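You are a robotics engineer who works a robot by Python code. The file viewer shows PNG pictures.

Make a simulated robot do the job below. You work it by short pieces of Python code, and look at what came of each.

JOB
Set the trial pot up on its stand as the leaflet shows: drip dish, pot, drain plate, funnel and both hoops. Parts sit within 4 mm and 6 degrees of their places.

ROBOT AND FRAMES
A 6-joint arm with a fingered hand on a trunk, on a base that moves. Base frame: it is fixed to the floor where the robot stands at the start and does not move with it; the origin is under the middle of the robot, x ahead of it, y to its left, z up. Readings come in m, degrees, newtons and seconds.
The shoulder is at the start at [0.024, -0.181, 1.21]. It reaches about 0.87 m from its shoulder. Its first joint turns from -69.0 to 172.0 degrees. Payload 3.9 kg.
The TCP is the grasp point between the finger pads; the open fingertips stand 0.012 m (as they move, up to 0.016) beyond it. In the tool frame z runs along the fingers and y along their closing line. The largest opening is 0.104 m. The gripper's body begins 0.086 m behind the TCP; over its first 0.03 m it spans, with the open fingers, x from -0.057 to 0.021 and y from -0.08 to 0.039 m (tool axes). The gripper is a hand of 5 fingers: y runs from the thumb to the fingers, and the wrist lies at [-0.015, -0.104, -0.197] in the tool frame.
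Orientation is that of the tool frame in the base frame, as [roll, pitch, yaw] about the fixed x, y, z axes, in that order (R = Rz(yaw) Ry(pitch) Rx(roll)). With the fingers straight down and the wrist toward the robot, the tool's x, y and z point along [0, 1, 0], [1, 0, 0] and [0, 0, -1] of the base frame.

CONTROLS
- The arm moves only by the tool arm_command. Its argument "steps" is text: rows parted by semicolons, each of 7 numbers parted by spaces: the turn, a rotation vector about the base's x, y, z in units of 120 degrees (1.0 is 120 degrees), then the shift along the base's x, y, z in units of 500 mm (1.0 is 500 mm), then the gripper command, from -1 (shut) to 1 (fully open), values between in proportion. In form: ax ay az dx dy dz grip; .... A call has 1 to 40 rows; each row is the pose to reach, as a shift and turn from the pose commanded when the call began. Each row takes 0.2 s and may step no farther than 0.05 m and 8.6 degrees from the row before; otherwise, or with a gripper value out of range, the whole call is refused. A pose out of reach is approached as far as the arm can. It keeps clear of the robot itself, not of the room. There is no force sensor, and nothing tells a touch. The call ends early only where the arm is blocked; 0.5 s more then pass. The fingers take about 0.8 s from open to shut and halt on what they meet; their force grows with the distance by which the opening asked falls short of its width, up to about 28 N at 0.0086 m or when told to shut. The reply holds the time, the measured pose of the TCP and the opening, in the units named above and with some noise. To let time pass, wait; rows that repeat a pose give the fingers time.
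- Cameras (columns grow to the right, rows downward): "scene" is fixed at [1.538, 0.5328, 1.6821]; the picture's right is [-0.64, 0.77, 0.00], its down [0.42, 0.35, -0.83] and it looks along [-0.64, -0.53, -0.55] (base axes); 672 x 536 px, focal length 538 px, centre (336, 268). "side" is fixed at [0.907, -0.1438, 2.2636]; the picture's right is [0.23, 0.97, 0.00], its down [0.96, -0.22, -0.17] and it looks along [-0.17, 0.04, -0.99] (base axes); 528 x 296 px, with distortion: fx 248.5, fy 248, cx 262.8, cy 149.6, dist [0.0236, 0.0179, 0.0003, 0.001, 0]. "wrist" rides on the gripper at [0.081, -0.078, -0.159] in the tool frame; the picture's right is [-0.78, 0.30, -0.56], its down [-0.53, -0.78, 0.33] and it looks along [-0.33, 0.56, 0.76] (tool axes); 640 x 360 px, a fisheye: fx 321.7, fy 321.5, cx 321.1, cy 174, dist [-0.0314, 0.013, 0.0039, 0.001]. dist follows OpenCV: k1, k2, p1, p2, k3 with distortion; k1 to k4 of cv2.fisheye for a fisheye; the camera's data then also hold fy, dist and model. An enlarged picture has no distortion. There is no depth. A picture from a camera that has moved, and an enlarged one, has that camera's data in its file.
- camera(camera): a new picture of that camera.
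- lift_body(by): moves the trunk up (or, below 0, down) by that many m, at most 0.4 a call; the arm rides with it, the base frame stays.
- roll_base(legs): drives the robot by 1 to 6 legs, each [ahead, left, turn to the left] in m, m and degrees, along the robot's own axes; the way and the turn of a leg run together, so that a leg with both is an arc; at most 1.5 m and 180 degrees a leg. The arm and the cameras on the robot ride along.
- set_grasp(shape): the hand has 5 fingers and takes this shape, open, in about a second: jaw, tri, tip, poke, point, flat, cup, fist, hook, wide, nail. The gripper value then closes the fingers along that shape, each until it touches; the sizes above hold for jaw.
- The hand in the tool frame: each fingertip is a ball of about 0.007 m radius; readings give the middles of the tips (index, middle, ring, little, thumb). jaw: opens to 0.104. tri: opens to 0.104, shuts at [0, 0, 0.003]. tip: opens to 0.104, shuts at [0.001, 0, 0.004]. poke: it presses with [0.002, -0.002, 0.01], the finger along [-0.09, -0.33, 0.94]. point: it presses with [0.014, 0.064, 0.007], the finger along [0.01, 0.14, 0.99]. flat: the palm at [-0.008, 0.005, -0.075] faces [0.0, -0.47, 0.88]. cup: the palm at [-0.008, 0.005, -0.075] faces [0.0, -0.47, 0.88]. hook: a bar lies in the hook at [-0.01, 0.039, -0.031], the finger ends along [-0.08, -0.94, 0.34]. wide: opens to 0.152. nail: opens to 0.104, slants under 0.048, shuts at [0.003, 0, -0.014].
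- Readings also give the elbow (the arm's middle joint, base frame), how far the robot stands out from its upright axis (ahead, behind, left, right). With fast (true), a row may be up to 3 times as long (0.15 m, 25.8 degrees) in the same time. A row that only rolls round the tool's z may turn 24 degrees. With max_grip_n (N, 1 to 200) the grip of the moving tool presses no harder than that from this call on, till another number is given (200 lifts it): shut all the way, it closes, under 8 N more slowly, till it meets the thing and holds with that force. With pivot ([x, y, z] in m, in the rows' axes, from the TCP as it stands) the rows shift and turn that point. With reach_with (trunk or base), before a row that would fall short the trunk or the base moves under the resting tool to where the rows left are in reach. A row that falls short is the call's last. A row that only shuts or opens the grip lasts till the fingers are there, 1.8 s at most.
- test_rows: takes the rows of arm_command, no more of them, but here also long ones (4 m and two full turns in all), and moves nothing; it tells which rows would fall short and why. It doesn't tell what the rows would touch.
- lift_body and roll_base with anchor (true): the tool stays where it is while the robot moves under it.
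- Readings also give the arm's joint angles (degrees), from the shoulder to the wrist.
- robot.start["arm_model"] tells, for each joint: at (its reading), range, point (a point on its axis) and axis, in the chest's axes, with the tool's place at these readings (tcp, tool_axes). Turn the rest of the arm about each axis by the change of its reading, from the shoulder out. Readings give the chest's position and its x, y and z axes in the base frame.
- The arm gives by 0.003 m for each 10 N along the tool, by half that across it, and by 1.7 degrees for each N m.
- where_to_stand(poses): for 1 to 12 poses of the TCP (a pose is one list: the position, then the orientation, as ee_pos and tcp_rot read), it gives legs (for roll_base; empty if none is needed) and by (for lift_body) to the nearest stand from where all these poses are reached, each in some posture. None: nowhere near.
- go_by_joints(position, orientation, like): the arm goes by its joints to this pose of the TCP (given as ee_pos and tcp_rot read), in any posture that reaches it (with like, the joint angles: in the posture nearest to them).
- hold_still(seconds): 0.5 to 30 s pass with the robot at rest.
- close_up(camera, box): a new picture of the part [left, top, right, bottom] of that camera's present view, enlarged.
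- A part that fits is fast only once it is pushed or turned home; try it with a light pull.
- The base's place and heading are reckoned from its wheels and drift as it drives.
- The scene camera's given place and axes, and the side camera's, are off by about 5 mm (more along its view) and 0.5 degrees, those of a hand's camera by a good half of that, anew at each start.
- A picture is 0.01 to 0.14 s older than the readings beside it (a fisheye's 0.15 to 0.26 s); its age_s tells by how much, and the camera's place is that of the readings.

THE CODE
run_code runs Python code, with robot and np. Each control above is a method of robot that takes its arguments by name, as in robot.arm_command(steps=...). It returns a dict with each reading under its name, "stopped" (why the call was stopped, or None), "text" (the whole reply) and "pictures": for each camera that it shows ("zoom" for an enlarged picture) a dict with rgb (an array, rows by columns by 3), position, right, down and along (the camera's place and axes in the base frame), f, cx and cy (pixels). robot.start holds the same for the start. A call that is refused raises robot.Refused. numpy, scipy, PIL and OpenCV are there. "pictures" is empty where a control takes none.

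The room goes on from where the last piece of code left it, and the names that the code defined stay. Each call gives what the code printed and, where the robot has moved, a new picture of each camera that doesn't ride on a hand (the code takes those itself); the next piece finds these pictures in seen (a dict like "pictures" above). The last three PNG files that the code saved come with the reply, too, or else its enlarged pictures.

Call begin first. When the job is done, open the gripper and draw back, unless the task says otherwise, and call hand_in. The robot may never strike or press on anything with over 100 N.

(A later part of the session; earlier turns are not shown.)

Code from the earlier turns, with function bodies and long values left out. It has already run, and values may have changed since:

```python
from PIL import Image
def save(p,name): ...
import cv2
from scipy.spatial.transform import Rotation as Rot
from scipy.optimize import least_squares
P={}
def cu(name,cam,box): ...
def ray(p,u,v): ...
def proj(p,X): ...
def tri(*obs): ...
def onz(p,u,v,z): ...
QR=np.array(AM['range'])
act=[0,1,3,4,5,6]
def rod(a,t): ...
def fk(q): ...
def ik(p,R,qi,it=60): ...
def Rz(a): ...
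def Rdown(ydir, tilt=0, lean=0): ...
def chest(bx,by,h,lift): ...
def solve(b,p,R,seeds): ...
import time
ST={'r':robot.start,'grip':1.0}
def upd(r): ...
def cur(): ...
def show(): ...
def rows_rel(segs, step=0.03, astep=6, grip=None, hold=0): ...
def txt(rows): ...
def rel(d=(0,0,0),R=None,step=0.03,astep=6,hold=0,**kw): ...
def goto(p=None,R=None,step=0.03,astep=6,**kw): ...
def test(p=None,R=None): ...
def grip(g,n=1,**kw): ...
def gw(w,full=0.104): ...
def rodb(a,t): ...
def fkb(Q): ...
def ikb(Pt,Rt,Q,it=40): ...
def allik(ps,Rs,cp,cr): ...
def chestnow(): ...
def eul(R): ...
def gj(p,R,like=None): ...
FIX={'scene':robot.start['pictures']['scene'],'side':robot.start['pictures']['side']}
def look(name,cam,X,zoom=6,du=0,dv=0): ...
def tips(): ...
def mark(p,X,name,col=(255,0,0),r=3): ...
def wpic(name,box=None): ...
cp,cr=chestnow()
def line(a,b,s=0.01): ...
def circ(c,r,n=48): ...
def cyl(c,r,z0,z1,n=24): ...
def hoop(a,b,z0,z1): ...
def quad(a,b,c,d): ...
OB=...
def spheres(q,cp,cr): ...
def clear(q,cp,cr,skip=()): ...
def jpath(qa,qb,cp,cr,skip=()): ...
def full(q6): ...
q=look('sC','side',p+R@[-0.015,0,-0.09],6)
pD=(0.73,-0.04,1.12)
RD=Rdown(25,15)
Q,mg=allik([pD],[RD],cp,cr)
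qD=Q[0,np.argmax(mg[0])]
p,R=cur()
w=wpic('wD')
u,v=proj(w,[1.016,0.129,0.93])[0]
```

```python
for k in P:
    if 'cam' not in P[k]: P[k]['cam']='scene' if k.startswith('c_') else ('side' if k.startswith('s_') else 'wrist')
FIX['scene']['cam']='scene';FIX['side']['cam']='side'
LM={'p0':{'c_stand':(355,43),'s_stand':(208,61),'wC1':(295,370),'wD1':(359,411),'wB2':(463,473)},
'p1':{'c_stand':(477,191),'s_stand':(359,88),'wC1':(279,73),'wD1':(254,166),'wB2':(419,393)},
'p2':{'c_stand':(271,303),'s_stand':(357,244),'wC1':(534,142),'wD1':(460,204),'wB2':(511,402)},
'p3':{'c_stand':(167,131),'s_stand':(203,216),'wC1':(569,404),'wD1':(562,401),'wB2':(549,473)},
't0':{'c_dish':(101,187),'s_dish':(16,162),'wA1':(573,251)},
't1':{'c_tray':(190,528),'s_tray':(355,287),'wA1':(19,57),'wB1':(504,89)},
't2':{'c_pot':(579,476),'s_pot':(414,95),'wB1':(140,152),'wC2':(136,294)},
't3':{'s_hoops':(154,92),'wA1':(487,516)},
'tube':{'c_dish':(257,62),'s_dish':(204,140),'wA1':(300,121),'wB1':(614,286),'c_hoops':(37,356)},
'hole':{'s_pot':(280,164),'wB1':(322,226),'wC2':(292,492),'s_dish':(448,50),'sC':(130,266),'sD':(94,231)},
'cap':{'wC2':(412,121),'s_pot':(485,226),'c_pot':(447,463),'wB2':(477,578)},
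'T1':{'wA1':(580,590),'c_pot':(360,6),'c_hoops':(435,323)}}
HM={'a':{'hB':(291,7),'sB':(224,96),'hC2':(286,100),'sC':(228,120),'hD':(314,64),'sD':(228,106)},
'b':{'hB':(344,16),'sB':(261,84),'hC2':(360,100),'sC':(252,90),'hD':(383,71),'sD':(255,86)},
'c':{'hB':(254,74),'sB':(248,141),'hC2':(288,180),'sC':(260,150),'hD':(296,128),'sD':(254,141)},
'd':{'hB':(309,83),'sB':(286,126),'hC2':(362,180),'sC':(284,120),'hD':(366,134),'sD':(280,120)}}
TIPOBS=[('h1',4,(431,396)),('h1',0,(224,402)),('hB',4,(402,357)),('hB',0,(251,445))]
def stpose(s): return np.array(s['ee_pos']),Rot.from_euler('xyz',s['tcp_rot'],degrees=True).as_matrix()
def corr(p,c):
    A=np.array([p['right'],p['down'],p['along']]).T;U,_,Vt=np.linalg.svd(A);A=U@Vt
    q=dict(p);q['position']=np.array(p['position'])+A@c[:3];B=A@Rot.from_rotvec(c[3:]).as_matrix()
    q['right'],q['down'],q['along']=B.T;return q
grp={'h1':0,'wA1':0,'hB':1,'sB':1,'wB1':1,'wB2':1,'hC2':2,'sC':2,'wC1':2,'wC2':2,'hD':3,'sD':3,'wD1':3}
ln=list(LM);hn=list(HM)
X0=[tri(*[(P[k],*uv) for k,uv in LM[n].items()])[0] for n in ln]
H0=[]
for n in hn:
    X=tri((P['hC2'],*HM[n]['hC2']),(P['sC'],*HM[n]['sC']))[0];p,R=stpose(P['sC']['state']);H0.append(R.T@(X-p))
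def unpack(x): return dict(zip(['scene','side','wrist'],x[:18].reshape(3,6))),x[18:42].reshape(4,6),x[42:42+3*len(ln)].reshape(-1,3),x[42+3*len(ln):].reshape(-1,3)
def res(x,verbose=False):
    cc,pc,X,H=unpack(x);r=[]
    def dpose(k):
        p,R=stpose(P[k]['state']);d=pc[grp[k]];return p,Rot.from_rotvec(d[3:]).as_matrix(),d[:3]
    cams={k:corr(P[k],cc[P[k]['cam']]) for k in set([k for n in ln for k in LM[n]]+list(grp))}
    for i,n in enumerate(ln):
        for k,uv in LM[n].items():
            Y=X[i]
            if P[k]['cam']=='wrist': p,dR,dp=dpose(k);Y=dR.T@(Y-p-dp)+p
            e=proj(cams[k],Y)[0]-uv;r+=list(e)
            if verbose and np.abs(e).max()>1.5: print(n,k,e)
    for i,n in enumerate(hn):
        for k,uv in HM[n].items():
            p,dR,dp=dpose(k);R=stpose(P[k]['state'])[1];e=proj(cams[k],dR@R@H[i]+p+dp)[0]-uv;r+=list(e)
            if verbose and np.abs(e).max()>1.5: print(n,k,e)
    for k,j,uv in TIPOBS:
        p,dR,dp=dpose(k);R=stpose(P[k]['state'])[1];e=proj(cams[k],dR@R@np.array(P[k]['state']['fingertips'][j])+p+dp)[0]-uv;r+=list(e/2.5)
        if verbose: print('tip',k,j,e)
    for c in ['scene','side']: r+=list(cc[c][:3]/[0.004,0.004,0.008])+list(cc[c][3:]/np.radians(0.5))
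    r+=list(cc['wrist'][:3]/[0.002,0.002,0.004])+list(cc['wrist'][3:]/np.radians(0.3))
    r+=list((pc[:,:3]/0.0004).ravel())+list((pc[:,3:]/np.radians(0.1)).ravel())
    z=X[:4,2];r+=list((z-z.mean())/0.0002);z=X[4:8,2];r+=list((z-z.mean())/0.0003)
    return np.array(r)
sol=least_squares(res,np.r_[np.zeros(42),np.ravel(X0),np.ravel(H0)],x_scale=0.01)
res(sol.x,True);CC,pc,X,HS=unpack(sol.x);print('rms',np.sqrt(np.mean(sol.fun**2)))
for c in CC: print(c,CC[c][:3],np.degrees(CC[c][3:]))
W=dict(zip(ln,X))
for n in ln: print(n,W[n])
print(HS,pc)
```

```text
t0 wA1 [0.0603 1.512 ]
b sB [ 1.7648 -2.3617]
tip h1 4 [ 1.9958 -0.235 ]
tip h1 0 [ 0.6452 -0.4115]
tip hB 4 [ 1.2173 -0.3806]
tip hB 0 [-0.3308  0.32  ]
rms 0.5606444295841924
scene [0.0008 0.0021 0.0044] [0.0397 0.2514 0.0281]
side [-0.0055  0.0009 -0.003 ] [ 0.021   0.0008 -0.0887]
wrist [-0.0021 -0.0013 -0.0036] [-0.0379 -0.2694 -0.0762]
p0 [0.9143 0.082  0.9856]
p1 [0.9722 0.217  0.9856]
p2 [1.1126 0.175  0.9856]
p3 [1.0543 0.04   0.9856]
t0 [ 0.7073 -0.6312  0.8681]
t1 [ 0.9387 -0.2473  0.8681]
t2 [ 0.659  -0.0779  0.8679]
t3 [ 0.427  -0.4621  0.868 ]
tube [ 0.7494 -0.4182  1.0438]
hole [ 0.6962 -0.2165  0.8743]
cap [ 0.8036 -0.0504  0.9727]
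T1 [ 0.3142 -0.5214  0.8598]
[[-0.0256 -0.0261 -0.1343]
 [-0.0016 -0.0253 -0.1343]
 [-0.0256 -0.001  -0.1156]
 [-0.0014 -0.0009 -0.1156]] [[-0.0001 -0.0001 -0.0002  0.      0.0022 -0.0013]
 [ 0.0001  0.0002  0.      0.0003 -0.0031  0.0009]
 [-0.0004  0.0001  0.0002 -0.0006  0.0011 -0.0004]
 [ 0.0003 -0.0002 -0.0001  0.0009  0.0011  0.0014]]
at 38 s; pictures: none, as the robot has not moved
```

```python
from scipy.ndimage import map_coordinates,gaussian_filter
ODO={'T':np.zeros(3)}   # odometry -> world: x,y,theta(deg), turn about the origin
def o2w(p,R=None,T=None):
    T=ODO['T'] if T is None else T;A=Rz(T[2]);pw=np.array(p)@A.T+[T[0],T[1],0]
    return pw if R is None else (pw,A@R)
def w2o(p,R=None):
    T=ODO['T'];A=Rz(T[2]);po=(np.array(p)-[T[0],T[1],0])@A
    return po if R is None else (po,A.T@R)
def C_(k,T=None):
    p=P[k] if isinstance(k,str) else k;q=corr(p,CC[p['cam']])
    if p['cam']=='wrist':
        T=p.get('T',np.zeros(3)) if T is None else T;A=Rz(T[2]);q['position']=o2w(q['position'],T=T)
        for a in('right','down','along'): q[a]=A@q[a]
    return q
def tr(**o): return tri(*[(C_(k),*uv) for k,uv in o.items()])
def circle3(c,r,tilt=(0,0),t=None):
    t=np.linspace(0,2*np.pi,90,endpoint=False) if t is None else t
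    return np.stack([r*np.cos(t),r*np.sin(t),0*t],1)@Rot.from_rotvec([tilt[0],tilt[1],0]).as_matrix().T+np.array(c)
def edges(cam,X,X2,k):
    im=cam.setdefault('_g',gaussian_filter(np.asarray(cam['rgb'],float),(0.8,0.8,0)));uv=proj(cam,X);tn=proj(cam,X2)-uv;tn/=np.linalg.norm(tn,axis=1)[:,None];n=np.stack([-tn[:,1],tn[:,0]],1)
    s=np.arange(-k-0.5,k+0.51,0.25);pts=uv[:,None]+n[:,None]*s[None,:,None]
    v=np.stack([map_coordinates(im[...,c],[pts[...,1],pts[...,0]],order=1,mode='nearest') for c in range(3)],-1)
    g=np.linalg.norm(v[:,4:]-v[:,:-4],axis=2);j=g.argmax(1);H,Wd=im.shape[:2]
    ok=(g.max(1)>6)&(j>0)&(j<g.shape[1]-1)&(uv[:,0]>k)&(uv[:,0]<Wd-k)&(uv[:,1]>k)&(uv[:,1]<H-k)
    return uv+n*s[2:-2][j][:,None],n,ok
def fitc(names,c,r,tilt=(0,0),free='xyzr',ks=(5,3,2,1.5),arcs=None,verbose=True):
    cams=[C_(k) for k in names];x=np.r_[c,r,tilt];idx=[i for i,ch in enumerate('xyzrab') if ch in free]
    ts=[np.linspace(0,2*np.pi,120,endpoint=False) if not arcs or arcs.get(k) is None else np.radians(np.linspace(*arcs[k],80)) for k in names]
    for k in ks:
        E=[edges(cm,circle3(x[:3],x[3],x[4:],t),circle3(x[:3],x[3],x[4:],t+0.01),k) for cm,t in zip(cams,ts)]
        def f(y):
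            z=x.copy();z[idx]=y
            return np.concatenate([((proj(cm,circle3(z[:3],z[3],z[4:],t))-e)*n).sum(1)[ok] for cm,t,(e,n,ok) in zip(cams,ts,E)])
        s=least_squares(f,x[idx],loss='cauchy',f_scale=0.3*k,x_scale=0.01);x[idx]=s.x
    if verbose: print('c',x[:3],'r %.4f'%x[3],'tilt',np.degrees(x[4:]).round(2),'n',len(s.fun),'med %.2f'%np.median(np.abs(s.fun)))
    return x
def overlay(k,curves,name=None,scale=1):
    cam=C_(k);im=np.ascontiguousarray(cam['rgb']).astype(np.uint8).copy()
    if scale!=1: im=cv2.resize(im,None,fx=scale,fy=scale,interpolation=cv2.INTER_CUBIC)
    for X in curves:
        for u,v in (proj(cam,X)+0.5)*scale-0.5:
            if abs(u)<5000 and abs(v)<5000: cv2.circle(im,(int(round(u*16)),int(round(v*16))),12,(255,0,0),-1,cv2.LINE_AA,4)
    Image.fromarray(im).save((name or k+'_o')+'.png');return im
SC=np.mean([W['p%d'%i] for i in range(4)],0);print(SC,np.linalg.norm(W['p0']-W['p2']),np.linalg.norm(W['p1']-W['p3']))
for n,(a,b) in {'yel':('p0','p2'),'grn':('p3','p1')}.items(): d=W[b]-W[a];print(n,np.degrees(np.arctan2(d[1],d[0])),(W[a]+W[b])/2)
print('ring strut',tr(c_stand=(351,84),wC1=(262,127)))
for z in [0.955,0.96,0.965]:
    a=fitc(['c_stand','s_stand','wC1','wD1'],[SC[0],SC[1],z],0.085,ks=(4,3,2,1.5))
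ro=fitc(['c_stand','s_stand','wC1','wD1'],a[:3],0.085);ri=fitc(['c_stand','s_stand','wC1','wD1'],ro[:3],0.071,free='r')
print('guide ends',tr(c_stand=(273,226),s_stand=(206,141),wC1=(318,449),wD1=(351,495)),tr(c_stand=(360,342),s_stand=(309,154),wC1=(297,261)))
print('base corners',tr(c_stand=(95,243),s_stand=(141,241),wD1=(511,562)),tr(s_stand=(162,32),wC1=(110,540),wD1=(205,612)))
overlay('c_stand',[circle3(ro[:3],ro[3]),circle3(ri[:3],ri[3])])
d=fitc(['c_dish','s_dish','wA1'],[0.686,-0.540,0.909],0.05);overlay('c_dish',[circle3(d[:3],d[3])])
po=fitc(['c_pot','s_pot','wB1','wC2'],[0.696,-0.2165,1.016],0.085);pi_=fitc(['c_pot','s_pot','wB1','wC2'],po[:3],0.078,free='r');overlay('c_pot',[circle3(po[:3],po[3]),circle3(pi_[:3],pi_[3])]);
```

```text
[1.0133 0.1285 0.9856] 0.2189959435498821 0.19508305238575727
yel 25.117817965099317 [1.0134 0.1285 0.9856]
grn 114.88811783444027 [1.0132 0.1285 0.9856]
ring strut (array([0.9491, 0.1477, 1.0115]), [0.0345, 0.0345])
c [1.0138 0.1287 0.9554] r 0.0858 tilt [0. 0.] n 253 med 0.34
c [1.0137 0.1287 0.9611] r 0.0857 tilt [0. 0.] n 433 med 0.26
c [1.0137 0.1287 0.9611] r 0.0857 tilt [0. 0.] n 434 med 0.26
c [1.0137 0.1287 0.9611] r 0.0857 tilt [0. 0.] n 434 med 0.26
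c [1.0137 0.1287 0.9611] r 0.0722 tilt [0. 0.] n 351 med 0.35
guide ends (array([0.9953, 0.0782, 0.8751]), [0.0006, 0.0008, 0.0004, 0.0005]) (array([1.0321, 0.1798, 0.875 ]), [0.0005, 0.0009, 0.0008])
base corners (array([ 1.0785, -0.0102,  0.8669]), [0.0006, 0.0014, 0.0011]) (array([0.8746, 0.0638, 0.8659]), [0.0005, 0.0007, 0.0009])
c [ 0.6844 -0.5415  0.9093] r 0.0483 tilt [0. 0.] n 290 med 0.41
c [ 0.6963 -0.2166  1.0157] r 0.0856 tilt [0. 0.] n 324 med 0.43
c [ 0.6963 -0.2166  1.0157] r 0.0787 tilt [0. 0.] n 284 med 0.60
at 38 s; pictures: c_stand_o.png, c_dish_o.png, c_pot_o.png
```

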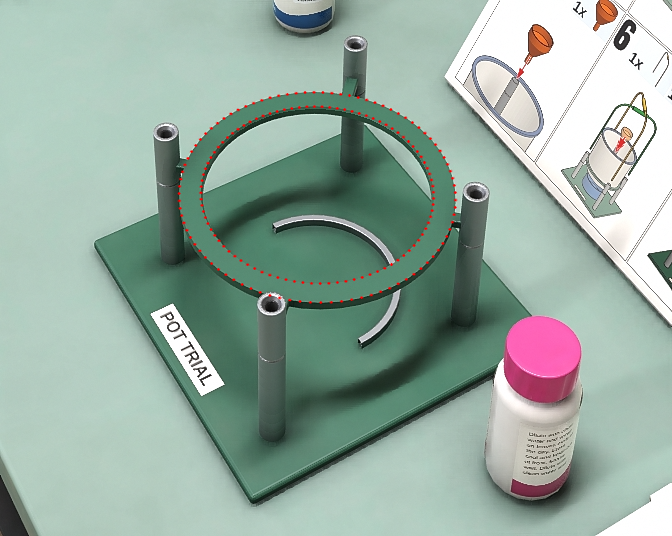

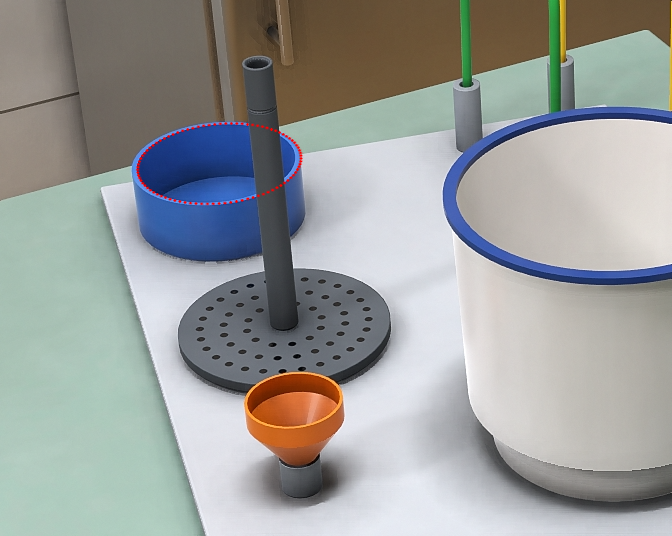

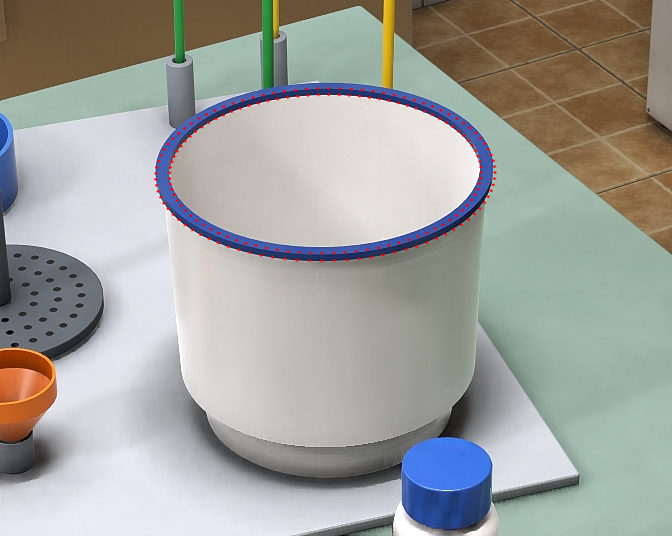

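```python
a=W['T1'];b=onz(C_('sC'),527,53,0.86);c=onz(C_(FIX['side']),302,121.5,0.86);print(a,b,c,np.degrees(np.arctan2(*(b-a)[1::-1])))
uu=Rz(-20)[:,0];vv=Rz(-20)[:,1];print('edge u',a@uu,b@uu,c@uu,'v end',a@vv)
S=C_('s_hoops');HS_={}
for n,(s,w) in {'g1':((127,184),(491,411)),'g2':((330,250),(211,358)),'y1':((143,117),(482,479)),'y2':((365,188),(130,434))}.items():
    HS_[n],e=tr(s_hoops=s,wA1=w);print(n,HS_[n],e)
print('gs',tr(c_hoops=(266,120),s_hoops=(133,153),wA1=(386,332)),tr(c_hoops=(307,173),s_hoops=(216,178),wA1=(214,295)))
print('ys',tr(c_hoops=(379,55),s_hoops=(151,66),wA1=(318,433)),tr(c_hoops=(423,105),s_hoops=(236,91),wA1=(80,403)))
OB['green']=hoop(HS_['g1'],HS_['g2'],0.87,1.113);OB['yellow']=hoop(HS_['y1'],HS_['y2'],0.87,1.145)
OB['pot']=cyl((0.696,-0.2166),0.085,0.87,1.018);OB['tube']=cyl(W['tube'],0.008,0.87,1.044,6);OB['bottle']=cyl(W['cap'],0.025,0.86,0.973,12)
OB['posts']=np.vstack([cyl(W['p%d'%i],0.008,0.87,0.986,6) for i in range(4)])
CPH=np.array([-0.0293,-0.0062,1.3469]);CRH=chestnow()[1]
def chestat(bx,by,h,dz=0):
    s=min(1,-dz/0.135);cp=CPH+np.array([0.014*s,0.002*s,dz]);cr=rod(np.array([0,1.,0]),np.radians(3.1*s))@CRH
    return Rz(h)@cp+[bx,by,0],Rz(h)@cr
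def evalpath(poses,b,dz=0,skip=()):
    cp,cr=chestat(*b,dz)
    Q,mg=allik([poses[0][0]],[poses[0][1]],cp,cr);Q=Q[0][mg[0]>0];out=[]
    U=[]
    for q in Q:
        if all(np.abs(q-x).max()>3 for x in U): U.append(q)
    for q in U:
        m=99;c=(9,'');qs=[];ok=True
        for p,R in poses:
            q,e=ik(cr.T@(np.array(p)-cp),cr.T@R,q)
            if e>1e-3: ok=False;break
            m=min(m,np.minimum(q-QR[:,0],QR[:,1]-q)[act].min(),q[3]-15);c=min(c,clear(q,cp,cr,skip));qs.append(q.copy())
            if len(qs)>1 and np.abs(qs[-1]-qs[-2]).max()>45: ok=False;break
        if ok: out.append((m,c,qs))
    return out
def search(mk,psis,vs,hs,us=(0.15,),dzs=(0,),skip=(),top=12):
    R_=[]
    for psi in psis:
      ps=mk(psi)
      for u in us:
        for v in vs:
          for h in hs:
            for dz in dzs:
                b=u*uu+v*vv
                for m,c,qs in evalpath(ps,(b[0],b[1],h),dz,skip):
                    R_.append((min(m/15,c[0]/0.04),psi,u,v,h,dz,round(m),c,qs[0][act].round().astype(int).tolist(),qs[-1][act].round().astype(int).tolist()))
    R_.sort(key=lambda x:-x[0])
    for r in R_[:top]: print('%.2f'%r[0],*r[1:])
    return R_
DISH=np.array([0.6855,-0.5425,0.909])
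def mk(psi):
    R=Rdown(psi);p=DISH-R[:,1]*0.0485;return [((p[0],p[1],z),R) for z in(0.90,1.0,1.1,1.2)]
t=time.time();r1=search(mk,[20,40,60],[-0.5,-0.35,-0.2],[0,20,40],dzs=(0,-0.1));print(time.time()-t)
def mk(psi):
    R=Rdown(psi);p=SC-R[:,1]*0.02;return [((p[0],p[1],z),R) for z in(0.90,1.0,1.1,1.2)]
r2=search(mk,[-20],[0.2,0.35,0.5],[0,20,40,60],dzs=(0,-0.1),skip=('posts',));print(time.time()-t)
```

```text
[ 0.3142 -0.5214  0.8598] [0.5764 0.2035 0.86  ] [0.5601 0.1667 0.86  ] 70.11602751192946
edge u 0.4735586519572491 0.4719974962317986 0.46932392584791094 v end -0.38251815982987053
g1 [ 0.5236 -0.4897  0.9139] [0.0017, 0.0017]
g2 [ 0.627  -0.3212  0.9115] [0.0003, 0.0003]
y1 [ 0.4625 -0.4662  0.9084] [0.0006, 0.0006]
y2 [ 0.5783 -0.2781  0.9149] [0.0008, 0.0008]
gs (array([ 0.5545, -0.4343,  1.1066]), [0.0017, 0.0009, 0.0014]) (array([ 0.5896, -0.3726,  1.1051]), [0.0003, 0.0006, 0.0007])
ys (array([ 0.4977, -0.4007,  1.1363]), [0.0011, 0.0007, 0.001]) (array([ 0.5335, -0.3385,  1.1355]), [0.0007, 0.0009, 0.0007])
1.51 60 0.15 -0.5 40 0 23 (0.064, 'table') [18, 42, 72, 61, -63, -37] [37, 59, 92, 71, -92, -14]
1.49 60 0.15 -0.2 20 0 22 (0.064, 'table') [18, 49, 64, 80, -72, -65] [33, 71, 85, 94, -93, -38]
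1.12 40 0.15 -0.5 40 0 25 (0.045, 'green') [10, 39, 84, 41, -58, -5] [31, 59, 104, 59, -90, 12]
0.83 40 0.15 -0.35 20 0 13 (0.045, 'green') [19, 30, 80, 45, -67, -27] [43, 41, 100, 55, -102, -7]
0.75 40 0.15 -0.5 20 0 11 (0.045, 'green') [36, 10, 61, 25, -64, -28] [57, 13, 82, 25, -104, -15]
0.73 40 0.15 -0.5 0 -0.1 11 (0.045, 'green') [55, -11, 51, 13, -73, -33] [84, -11, 52, 16, -99, -22]
0.70 60 0.15 -0.5 20 0 11 (0.064, 'table') [48, 14, 41, 40, -68, -56] [63, 17, 69, 38, -104, -34]
0.57 40 0.15 -0.35 0 0 9 (0.045, 'green') [42, 4, 55, 29, -69, -45] [61, 4, 77, 28, -106, -28]
0.57 60 0.15 -0.35 20 0 8 (0.064, 'table') [30, 31, 64, 57, -75, -55] [50, 41, 86, 64, -107, -30]
0.41 40 0.15 -0.2 0 0 6 (0.045, 'green') [35, 21, 62, 46, -74, -52] [55, 26, 84, 49, -109, -29]
0.36 40 0.15 -0.5 40 -0.1 5 (0.045, 'green') [9, 52, 99, 49, -65, 7] [54, 54, 99, 56, -110, 8]
0.32 60 0.15 -0.5 40 -0.1 5 (0.064, 'table') [16, 54, 88, 68, -68, -23] [60, 54, 88, 66, -110, -14]
2.5983941555023193
1.09 -20 0.15 0.2 60 -0.1 16 (0.052, 'leaf') [-50, 109, 86, 57, -44, 118] [-1, 110, 88, 74, -81, 81]
0.76 -20 0.15 0.35 40 -0.1 11 (0.056, 'leaf') [-55, 121, 92, 48, -35, 124] [-11, 126, 95, 87, -62, 79]
0.38 -20 0.15 0.2 60 -0.1 28 (0.015, 'leaf') [9, 57, 80, 22, -79, 74] [-1, 110, 88, 74, -81, 81]
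0.34 -20 0.15 0.5 20 -0.1 5 (0.06, 'leaf') [-61, 134, 88, 39, -21, 129] [-21, 142, 92, 104, -41, 65]
0.00 -20 0.15 0.2 60 0 12 (0.0, 'leaf') [14, 43, 61, 8, -66, 70] [29, 64, 85, 26, -103, 62]
-0.75 -20 0.15 0.2 40 0 11 (-0.03, 'leaf') [49, 18, 26, -20, -53, 58] [63, 22, 58, -15, -95, 38]
-0.92 -20 0.15 0.2 40 -0.1 14 (-0.037, 'leaf') [46, 21, 55, -12, -75, 49] [79, 21, 53, -18, -101, 32]
-0.95 -20 0.15 0.5 0 -0.1 17 (-0.038, 'leaf') [49, 2, 57, -10, -69, 20] [79, 2, 57, -10, -98, 13]
-1.00 -20 0.15 0.35 0 -0.1 8 (-0.04, 'leaf') [65, -11, 23, -26, -55, 37] [93, -11, 25, -18, -83, 28]
-1.00 -20 0.15 0.35 40 0 9 (-0.04, 'leaf') [18, 34, 68, 3, -66, 55] [40, 46, 89, 14, -106, 44]
-1.02 -20 0.15 0.35 20 -0.1 12 (-0.041, 'leaf') [45, 10, 62, -13, -74, 35] [77, 11, 61, -15, -103, 23]
-1.02 -20 0.15 0.5 0 0 15 (-0.041, 'leaf') [50, 2, 30, -14, -46, 26] [65, 2, 60, -10, -90, 15]
3.587419271469116
at 38 s; pictures: none, as the robot has not moved
```

```python
sd=C_(FIX['side'])
for n,uv,z in [('can',(337,96),0.15),('spout',(311,70),0.25)]: X=onz(sd,*uv,z);print(n,X,X@uu,X@vv)
L1=tr(wB2=(64,342),wD=(74,55)) ;print('leaf top',L1, tr(wB2=(398,558),wD=(172,211),wC=(209,167)))
def mkv(c,zs,off=0,tilt=0):
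    def f(psi):
        R=Rdown(psi,tilt);y=Rz(psi)[:,0];p=np.array(c)-y*off;return [((p[0],p[1],z),R) for z in zs]
    return f
print('dish');search(mkv(SC,(0.90,0.96,1.03,1.1),0.02),[-20,-10,0],[0.1,0.2,0.28],[40,50,60,70],dzs=(0,-0.05,-0.1,-0.15),skip=('posts',),top=8)
print('pot');search(mkv(SC,(1.06,1.12,1.18),0.08),[0,20,40],[0.0,0.1,0.2,0.28],[20,40,60],dzs=(0,-0.1),top=5)
print('plate');search(mkv(SC,(1.09,1.16,1.23,1.28)),[0,20,40],[0.1,0.2,0.28],[20,40,60],dzs=(0,),top=5)
print('green');search(mkv(SC,(1.17,1.22,1.28,1.35)),[25],[0.1,0.2,0.28],[20,30,40,50,60],dzs=(0,),top=5)
print('yellow');search(mkv(SC,(1.2,1.25,1.3,1.36)),[-65,115],[0.1,0.2,0.28],[20,30,40,50,60,70,80,90],dzs=(0,),top=8);
```

```text
can [0.2271 0.6894 0.15  ] -0.022389673116481833 0.7255262893912238
spout [-0.0212  0.4955  0.25  ] -0.1894449387179483 0.4584003352119526
leaf top (array([0.6471, 0.1172, 1.1373]), [0.0011, 0.0011]) (array([0.7982, 0.0854, 0.8576]), [0.0013, 0.0008, 0.001])
dish
1.26 0 0.15 0.2 50 -0.15 19 (0.064, 'table') [-47, 120, 87, 58, -29, 101] [-18, 123, 89, 87, -49, 69]
1.25 -10 0.15 0.28 50 -0.1 19 (0.058, 'leaf') [-47, 107, 91, 45, -37, 111] [6, 89, 98, 55, -80, 70]
1.18 -20 0.15 0.28 50 -0.15 31 (0.047, 'leaf') [-35, 106, 95, 54, -52, 108] [-3, 108, 97, 70, -75, 84]
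1.17 0 0.15 0.28 40 -0.15 18 (0.064, 'table') [-48, 124, 91, 53, -24, 104] [-20, 129, 93, 91, -42, 66]
1.15 -20 0.15 0.1 70 -0.15 27 (0.046, 'leaf') [-39, 105, 79, 67, -52, 106] [-5, 105, 79, 70, -79, 84]
1.10 -10 0.15 0.2 50 -0.15 17 (0.057, 'leaf') [-49, 124, 87, 63, -34, 110] [-22, 127, 88, 88, -52, 80]
1.09 -20 0.15 0.2 60 -0.1 16 (0.052, 'leaf') [-50, 109, 86, 57, -44, 118] [0, 94, 92, 57, -83, 85]
1.00 -20 0.15 0.28 50 -0.1 15 (0.054, 'leaf') [-51, 114, 91, 52, -41, 121] [-8, 104, 98, 64, -73, 88]
pot
2.87 40 0.15 0.28 40 0 43 (0.119, 'posts') [7, 69, 90, 69, -60, 1] [18, 76, 93, 75, -72, 3]
2.30 20 0.15 0.28 40 0 35 (0.114, 'leaf') [6, 62, 100, 45, -68, 31] [18, 70, 103, 55, -80, 31]
2.11 20 0.15 0.28 40 0 32 (0.119, 'posts') [-34, 104, 101, 53, -28, 68] [-7, 99, 105, 71, -52, 46]
2.01 40 0.15 0.0 60 0 30 (0.118, 'yellow') [38, 49, 62, 40, -70, -2] [52, 50, 64, 37, -85, -3]
1.99 0 0.15 0.1 60 -0.1 30 (0.087, 'leaf') [-18, 107, 98, 64, -59, 87] [-8, 117, 94, 80, -65, 76]
plate
1.64 40 0.15 0.1 60 0 25 (0.134, 'leaf') [43, 53, 55, 44, -71, -9] [79, 48, 43, 23, -90, -18]
1.59 20 0.15 0.1 60 0 24 (0.112, 'leaf') [40, 50, 60, 29, -72, 16] [73, 47, 51, 13, -91, 4]
1.54 0 0.15 0.1 60 0 23 (0.082, 'leaf') [43, 45, 58, 12, -77, 36] [74, 43, 49, -2, -92, 21]
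1.51 40 0.15 0.2 40 0 23 (0.087, 'leaf') [55, 34, 53, 33, -77, -20] [82, 32, 43, 22, -92, -22]
1.49 20 0.15 0.2 40 0 22 (0.068, 'leaf') [51, 31, 60, 18, -76, 4] [76, 29, 52, 11, -93, -2]
green
1.43 25 0.15 0.2 40 0 22 (0.085, 'leaf') [60, 32, 60, 20, -85, -3] [92, 27, 37, 7, -92, -10]
1.26 25 0.15 0.28 30 0 19 (0.06, 'leaf') [60, 27, 63, 22, -88, -8] [90, 23, 42, 11, -96, -13]
1.18 25 0.15 0.1 60 0 18 (0.131, 'leaf') [50, 52, 60, 30, -81, 8] [95, 43, 33, 2, -89, -8]
0.93 25 0.15 0.2 50 0 14 (0.112, 'leaf') [44, 51, 73, 36, -85, 8] [83, 42, 53, 14, -101, -8]
0.76 25 0.15 0.1 60 0 11 (0.226, 'posts') [-43, 125, 66, 121, -28, 25] [-37, 136, 43, 143, -53, 5]
yellow
1.23 -65 0.15 0.28 60 0 18 (0.23, 'leaf') [-20, 110, 81, 80, -91, 121] [-18, 125, 67, 94, -97, 105]
1.05 -65 0.15 0.2 70 0 16 (0.227, 'leaf') [-18, 105, 71, 78, -95, 119] [-21, 122, 55, 92, -99, 103]
0.50 -65 0.15 0.2 60 0 8 (0.241, 'leaf') [-47, 132, 63, 108, -76, 116] [-46, 139, 38, 116, -91, 95]
0.26 -65 0.15 0.28 50 0 4 (0.241, 'leaf') [-44, 136, 72, 106, -72, 117] [-38, 143, 55, 115, -86, 99]
0.11 -65 0.15 0.28 50 0 2 (0.057, 'leaf') [60, 38, 54, -20, -112, 73] [92, 34, 30, -40, -110, 63]
at 38 s; pictures: none, as the robot has not moved
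```

```python
OB['leaf']=quad((0.647,0.12,1.137),(0.805,0.525,1.137),(0.798,0.083,0.86),(0.94,0.471,0.86))
goto((0.70,-0.10,1.29),Rdown(30,5));show()
upd(robot.set_grasp(shape='tri'));ST['grip']=1
bD=0.15*uu-0.2*vv
Rw=Rdown(60);pw=DISH-Rw[:,1]*0.0485;pw[2]=1.28
pr=Rz(-20)@(pw-bD);Rr=Rz(-20)@Rw
cp,cr=chestnow();q,e=ik(cr.T@(pr-cp),cr.T@Rr,full([33,71,85,94,-93,-38]));print(pr,q.round(),e,jpath(ST['r']['joint angles'],q,cp,cr))
```

```text
t 39.6 pos [0.6991, -0.1016, 1.2907] rot [174.9, 0.2, 119.6] open 0.104 q [78.6, -7.3, 0.0, 53.6, 13.5, -92.5, -17.6] elbow [0.3372, -0.1388, 1.3117] base [-0.0006, -0.0004, -0.0] trunk [-0.45, 0.007]
[ 0.4351 -0.5258  1.28  ] [  54.   64.    0.   80.   85. -111.  -35.] 4.985462604253377e-06 ((0.157, 'yellow'), np.float64(1.24))
at 41 s; pictures: scene, side
```

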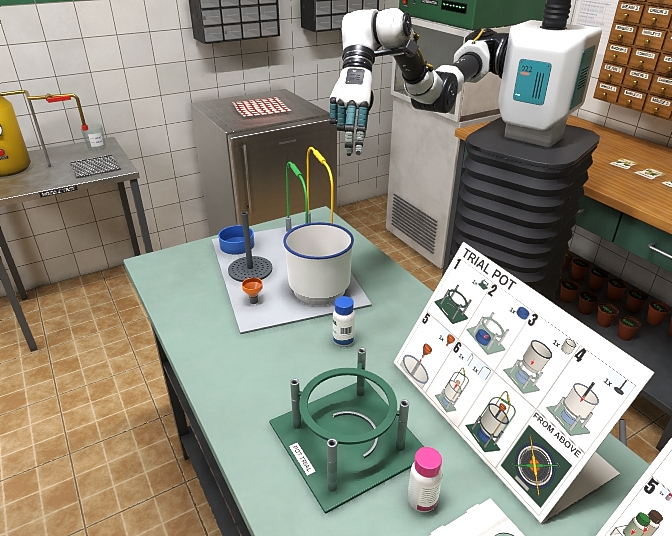

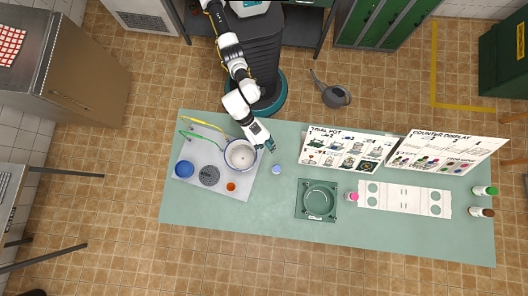

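```python
pr[2]=1.255
q,e=ik(cr.T@(pr-cp),cr.T@Rr,q);gj(pr,Rr,q)
def basew():
    b=ST['r']['robot x, y, heading'];p=o2w([b[0],b[1],0]);return p,b[2]+ODO['T'][2]
def drive(u,v,h,turn_first=False):
    p,h0=basew();d=u*uu+v*vv-p
    if turn_first: l=Rz(-h)@d;legs=[[0,0,h-h0],[l[0],l[1],0]]
    else: l=Rz(-h0)@d;legs=[[l[0],l[1],0],[0,0,h-h0]]
    legs=[[float(x) for x in L] for L in legs if np.hypot(L[0],L[1])>0.002 or abs(L[2])>0.3]
    r=upd(robot.roll_base(legs=legs));show();p,h=basew();print('base u,v,h',round(p@uu,4),round(p@vv,4),round(h,2));return r
r=drive(0.15,-0.2,20);print(r['text'])
def wpic(name,box=None):
    if box is None: p=robot.camera(camera='wrist')['pictures']['wrist'];P[name]=p;save(p,name+'.png')
    else: p=cu(name,'wrist',box)
    p['state']={k:v for k,v in ST['r'].items() if k not in('pictures','text')};p['cam']='wrist';p['T']=ODO['T'].copy()
    return p
def curw(): return o2w(*cur())
def look(name,cam,X,zoom=6,du=0,dv=0):
    p=C_(FIX[cam]);u,v=proj(p,X)[0];H,W_=p['rgb'].shape[:2];w=W_/zoom/2;h=H/zoom/2
    u=np.clip(u+du,w,W_-w);v=np.clip(v+dv,h,H-h)
    q=cu(name,cam,[int(round(u-w)),int(round(v-h)),int(round(u+w)),int(round(v+h))]);q['state']={k:v for k,v in ST['r'].items() if k not in('pictures','text')};q['cam']=cam
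    return q
def wlook(name,X,half=70):
    p,R=cur();c=dict(P['w0']);p0,R0_=stpose(robot.start);A=R@R0_.T
    c['position']=p+A@(np.array(c['position'])-p0)
    for a in('right','down','along'): c[a]=A@np.array(c[a])
    c['cam']='wrist';c['T']=ODO['T'];u,v=proj(C_(c),X)[0];u=np.clip(u,half,640-half);v=np.clip(v,half,360-half)
    return wpic(name,[int(u-half),int(v-half),int(u+half),int(v+half)])
def screws(): p,R=curw();return HS@R.T+p
look('e1','scene',screws().mean(0));look('e2','side',screws().mean(0));overlay('e1',[screws()],'e1');overlay('e2',[screws()],'e2')
wlook('e3',[0.72,-0.4,0.9],130);overlay('e3',[np.array(list(W.values()))],'e3');
```

```text
t 44.1 pos [0.4363, -0.5246, 1.2565] rot [179.9, 0.0, 130.2] open 0.1022 q [47.3, 65.7, 0.0, 83.5, 87.5, -105.7, -33.9] elbow [0.1286, -0.4843, 1.2782] base [-0.0006, -0.0004, -0.0] trunk [-0.45, 0.007]
t 47.3 pos [0.66, -0.5879, 1.2548] rot [179.9, -0.1, 149.7] open 0.1022 q [47.4, 65.7, 0.0, 83.4, 87.4, -105.8, -33.9] elbow [0.3584, -0.6485, 1.2761] base [0.0741, -0.2413, 19.8] trunk [-0.449, 0.008]
base u,v,h 0.1522 -0.2014 19.8
time: 47.3
ee_pos: [0.66, -0.5879, 1.2548]
tcp_rot: [179.9, -0.1, 149.7]
opening: 0.1022
shape: tri
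fingertips: [[0.0094, 0.0582, 0.004], [-0.0093, 0.0596, 0.0036], [-0.0251, -0.0078, -0.0548], [-0.0374, -0.0078, -0.0626], [-0.0002, -0.0588, 0.0015]]
joint angles: [47.4, 65.7, 0.0, 83.4, 87.4, -105.8, -33.9]
elbow: [0.3584, -0.6485, 1.2761]
trunk travel left (down, up): [-0.449, 0.008]
robot x, y, heading: [0.0741, -0.2413, 19.8]
stands out: [0.504, 0.31, 0.284, 0.65]
chest position: [0.049, -0.2538, 1.3463]
chest axes: [[0.9416, 0.3368, -0.0005], [-0.3368, 0.9416, 0.0048], [0.002, -0.0043, 1.0]]
at 47 s; pictures: scene, side, e1.png, e2.png, e3.png
```

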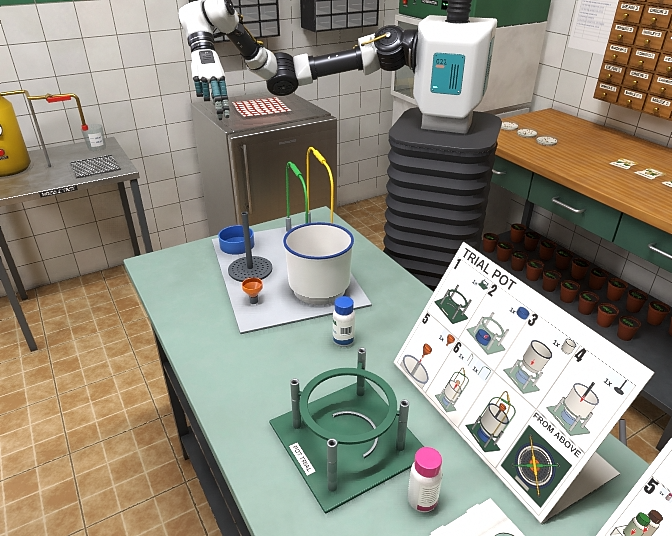

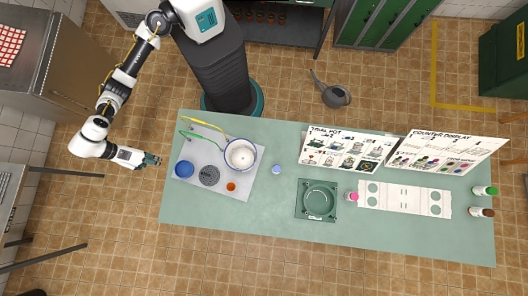

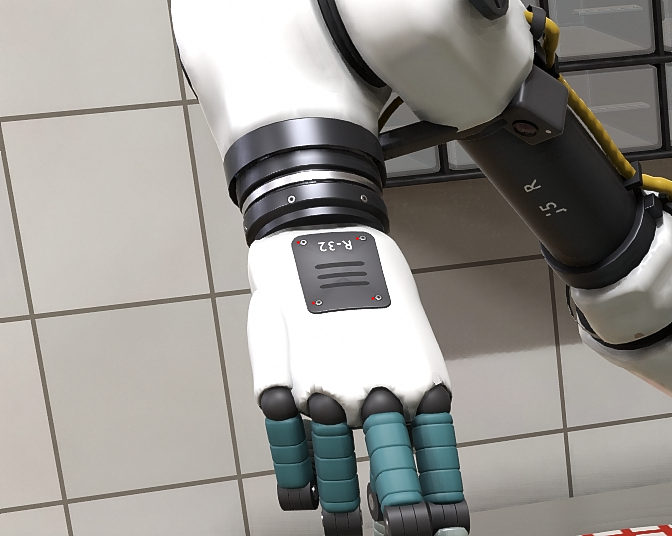

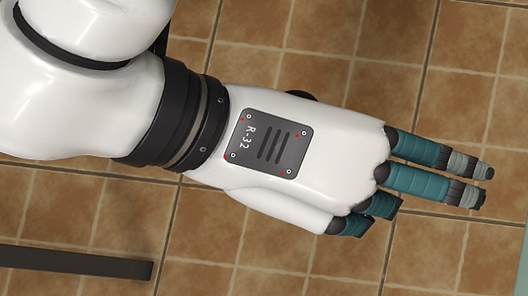

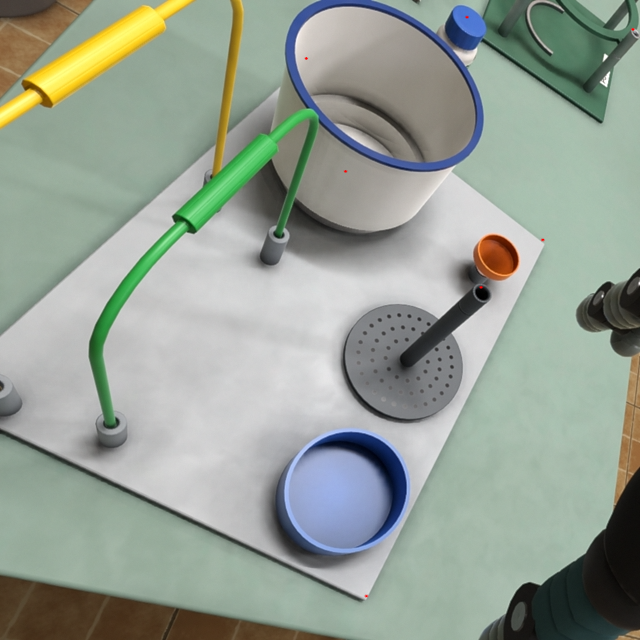

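```python
def locate(obs):
    def f(T,vb=False):
        r=[]
        for k,d in obs.items():
            if P[k]['cam']=='wrist':
                cam=C_(k,T);e=[proj(cam,W[n])[0]-uv for n,uv in d.items()]
            else:
                cam=C_(k);p,R=o2w(*stpose(P[k]['state']),T=T);e=[proj(cam,R@HS['abcd'.index(n)]+p)[0]-uv for n,uv in d.items()]
            if vb: print(k,np.round(e,1).tolist())
            r+=list(np.ravel(e))
        return np.r_[r,(T[2]-ODO['T'][2])/0.5]
    s=least_squares(f,ODO['T'],x_scale=[0.01,0.01,1]);f(s.x,True);old=curw()[0];ODO['T']=s.x
    for k in obs: P[k]['T']=s.x.copy()
    print('T',s.x,'tcp moved',curw()[0]-old)
locate({'e1':dict(a=(303,241),b=(362,238),c=(319,302),d=(378,297)),'e2':dict(a=(233,155),b=(249,115),c=(289,171),d=(304,133)),'e3':dict(t0=(363,599),t1=(543,243),tube=(481,294),cap=(465,20))})
d=fitc(['c_dish','s_dish','e3'],DISH,0.0505,ks=(2,1.5));d2=fitc(['c_dish','s_dish','e3'],DISH,0.047,ks=(2,1.5))
def gw_(p=None,R=None,**kw):
    pw,Rw=curw();po,Ro=w2o(pw if p is None else p,Rw if R is None else R);r=goto(po,Ro,**kw);pw,Rw=curw()
    print('world',pw,'psi %.1f'%np.degrees(np.arctan2(Rw[1,1],Rw[0,1])),'z-axis',Rw[:,2],'q',r['joint angles'],'open',r['opening']);return r
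def chestw(): return o2w(*chestnow())
def check(poses,skip=(),n=6):
    cp,cr=chestw();q=np.array(ST['r']['joint angles']);p0,Ra=curw();m=99;c=(9,'')
    for p,R in poses:
        dv=Rot.from_matrix(R@Ra.T).as_rotvec()
        for s in np.linspace(0,1,n+1)[1:]:
            q,e=ik(cr.T@(p0+(np.array(p)-p0)*s-cp),cr.T@Rot.from_rotvec(dv*s).as_matrix()@Ra,q)
            if e>1e-3: print('IK fails',p,s,q.round());return False
            m=min(m,np.minimum(q-QR[:,0],QR[:,1]-q)[act].min());c=min(c,clear(q,cp,cr,skip))
        p0=np.array(p);Ra=R
    print('margin %.0f'%m,c,q.round());return True
Rw=Rdown(60);pg=DISH-Rw[:,1]*0.0487
check([((pg[0],pg[1],1.2),Rw),((pg[0],pg[1],0.9),Rw)])
grip(-0.3,2)
gw_((pg[0],pg[1],0.94),Rw)
look('e1','scene',DISH+[0,0,0.03]);wlook('e3',DISH,110);overlay('e1',[o2w(tips())],'e1');overlay('e3',[o2w(tips()),circle3(DISH,0.05)],'e3');
```

```text
e1 [[0.9, 2.3], [1.2, 1.5], [0.2, 2.1], [0.8, 2.4]]
e2 [[-1.4, 0.3], [-0.3, 2.2], [-0.9, 1.0], [-0.4, 0.9]]
e3 [[2.9, 1.8], [-0.5, -0.7], [-0.0, -2.4], [1.7, -0.6]]
T [ 0.0002  0.0042 -0.0045] tcp moved [0.0001 0.0042 0.    ]
c [ 0.6854 -0.5426  0.9096] r 0.0498 tilt [0. 0.] n 341 med 0.28
c [ 0.6853 -0.5427  0.9096] r 0.0466 tilt [0. 0.] n 341 med 0.26
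margin 12 (0.064, 'table') [ 18.  50.   0.  63.  80. -73. -66.]
world [ 0.6635 -0.5843  0.9412] psi 59.7 z-axis [-0.0006  0.0024 -1.    ] q [15.1, 54.6, 0.0, 72.0, 82.8, -73.2, -58.3] open 0.0353
at 52 s; pictures: scene, side, e1.png, e3.png
```

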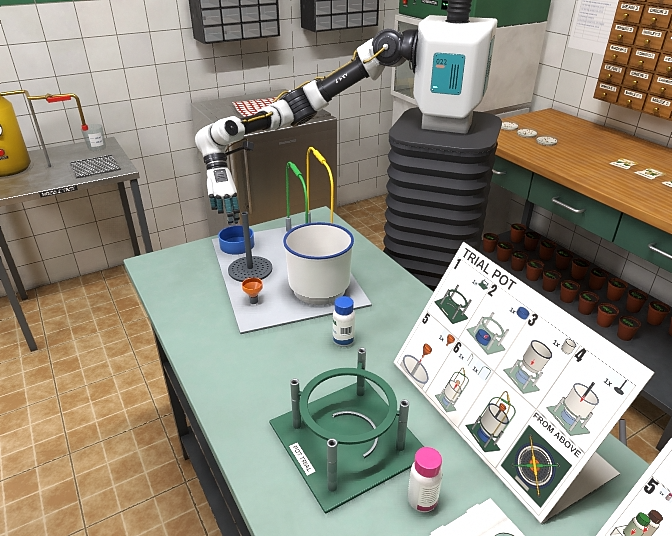

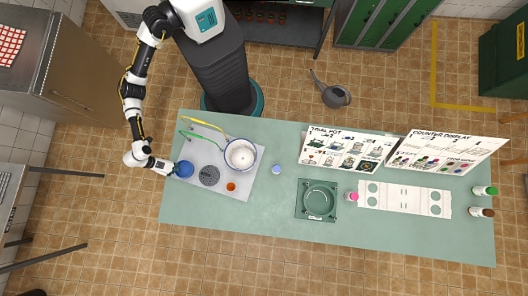

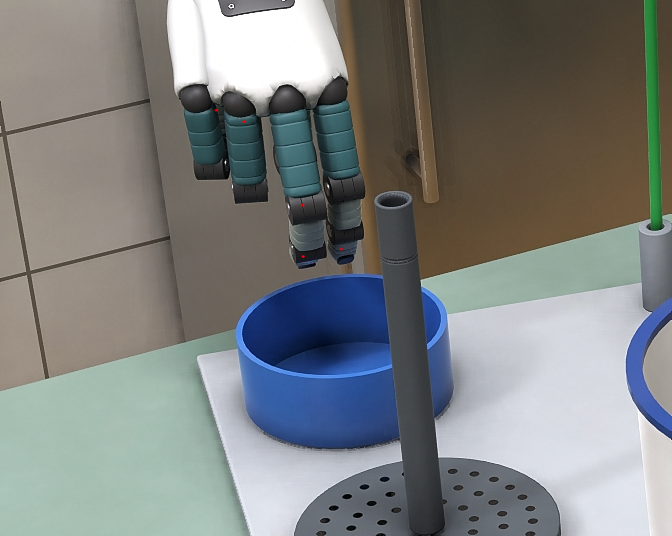

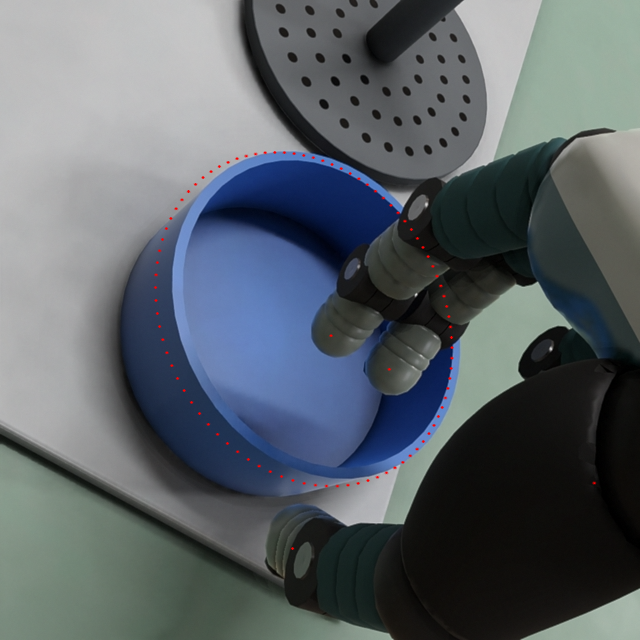

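```python
def wait(s=0.5): return upd(robot.hold_still(seconds=s))
wait();print(curw()[0])
wlook('e3',DISH,110);overlay('e3',[o2w(tips()),circle3(DISH,0.05)],'e3');
```

```text
[ 0.6634 -0.5841  0.9412]
at 53 s; pictures: scene, side, e3.png
```

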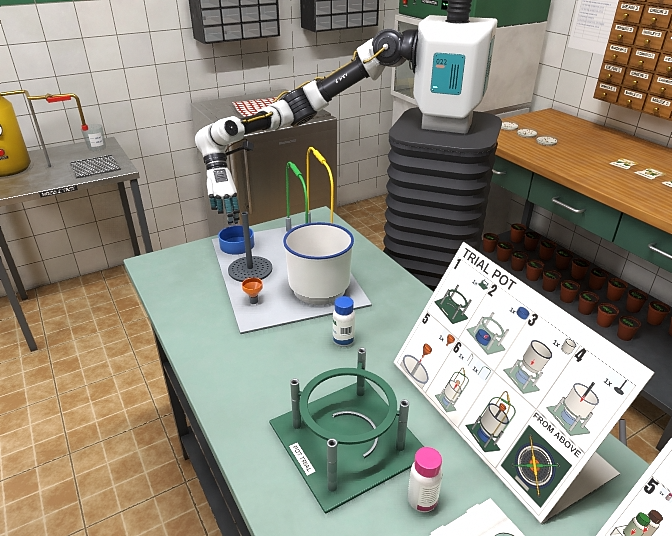

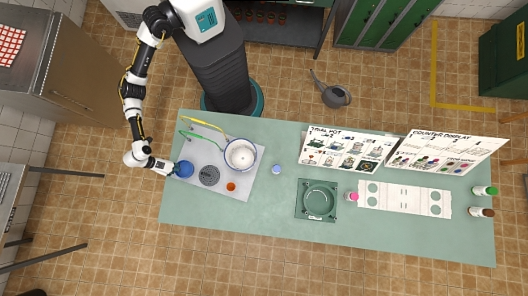

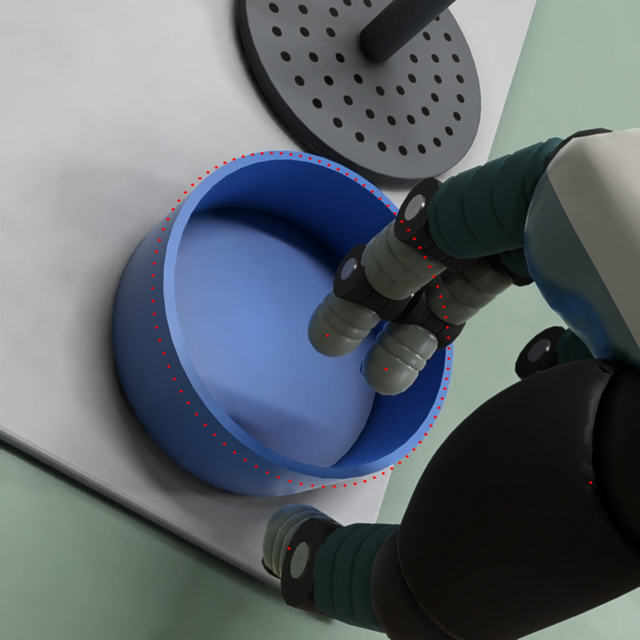

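```python
DISH=np.array([0.6854,-0.5426,0.9096])
d=fitc(['e3'],DISH+[0.002,0,-0.003],0.0498,free='xyz',ks=(8,5,3,2));overlay('e3',[circle3(d[:3],0.0498),circle3(d[:3],0.0466)],'e3o')
print(d[:3]-DISH)
c=C_('e3');print(c['position'],c['along'],c['f'],P['e3']['age_s'])
look('e1','scene',screws().mean(0)-[0,0,0.04]);look('e2','side',screws().mean(0));overlay('e1',[screws(),circle3(DISH,0.0498)],'e1');overlay('e2',[screws(),circle3(DISH,0.0498)],'e2');
```

```text
c [ 0.692  -0.5402  0.9026] r 0.0498 tilt [0. 0.] n 61 med 0.32
[ 0.0066  0.0024 -0.007 ]
[ 0.5518 -0.6093  1.102 ] [ 0.565   0.3124 -0.7637] 842.7 0.21
at 53 s; pictures: e3o.png, e1.png, e2.png
```

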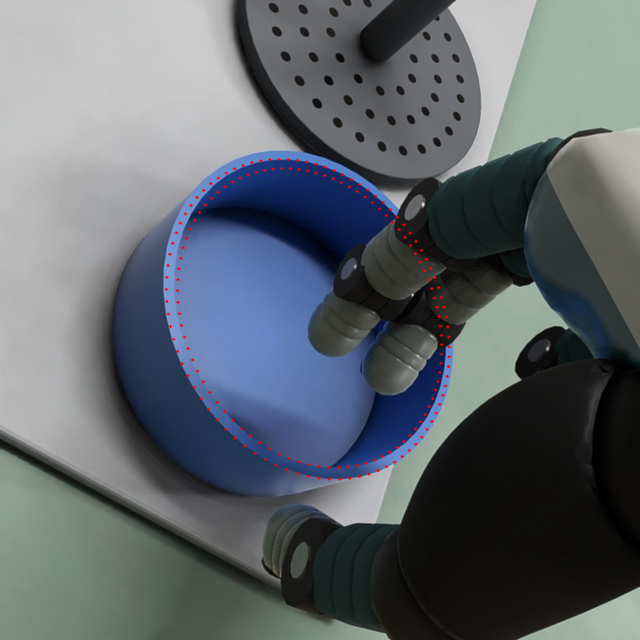

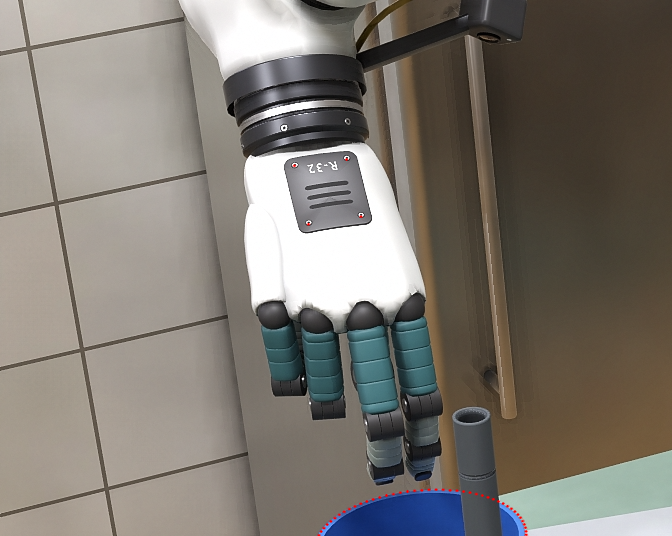

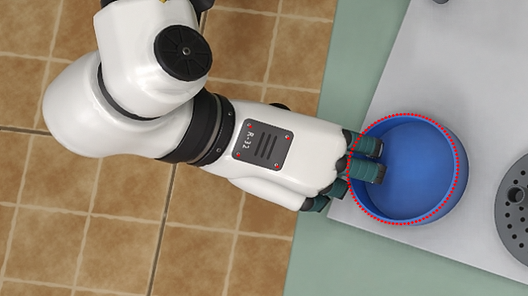

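```python
P['kE1']=P['e1'];P['kE2']=P['e2'];P['kE3']=P['e3']
w=wpic('kE4',[130,0,400,200]);overlay('kE4',[np.array(list(W.values()))],'kE4o')
save(P['kE1'],'kE1.png');save(P['kE2'],'kE2.png');save(P['kE4'],'kE4.png')
```

```text
at 53 s; pictures: kE1.png, kE2.png, kE4.png
```

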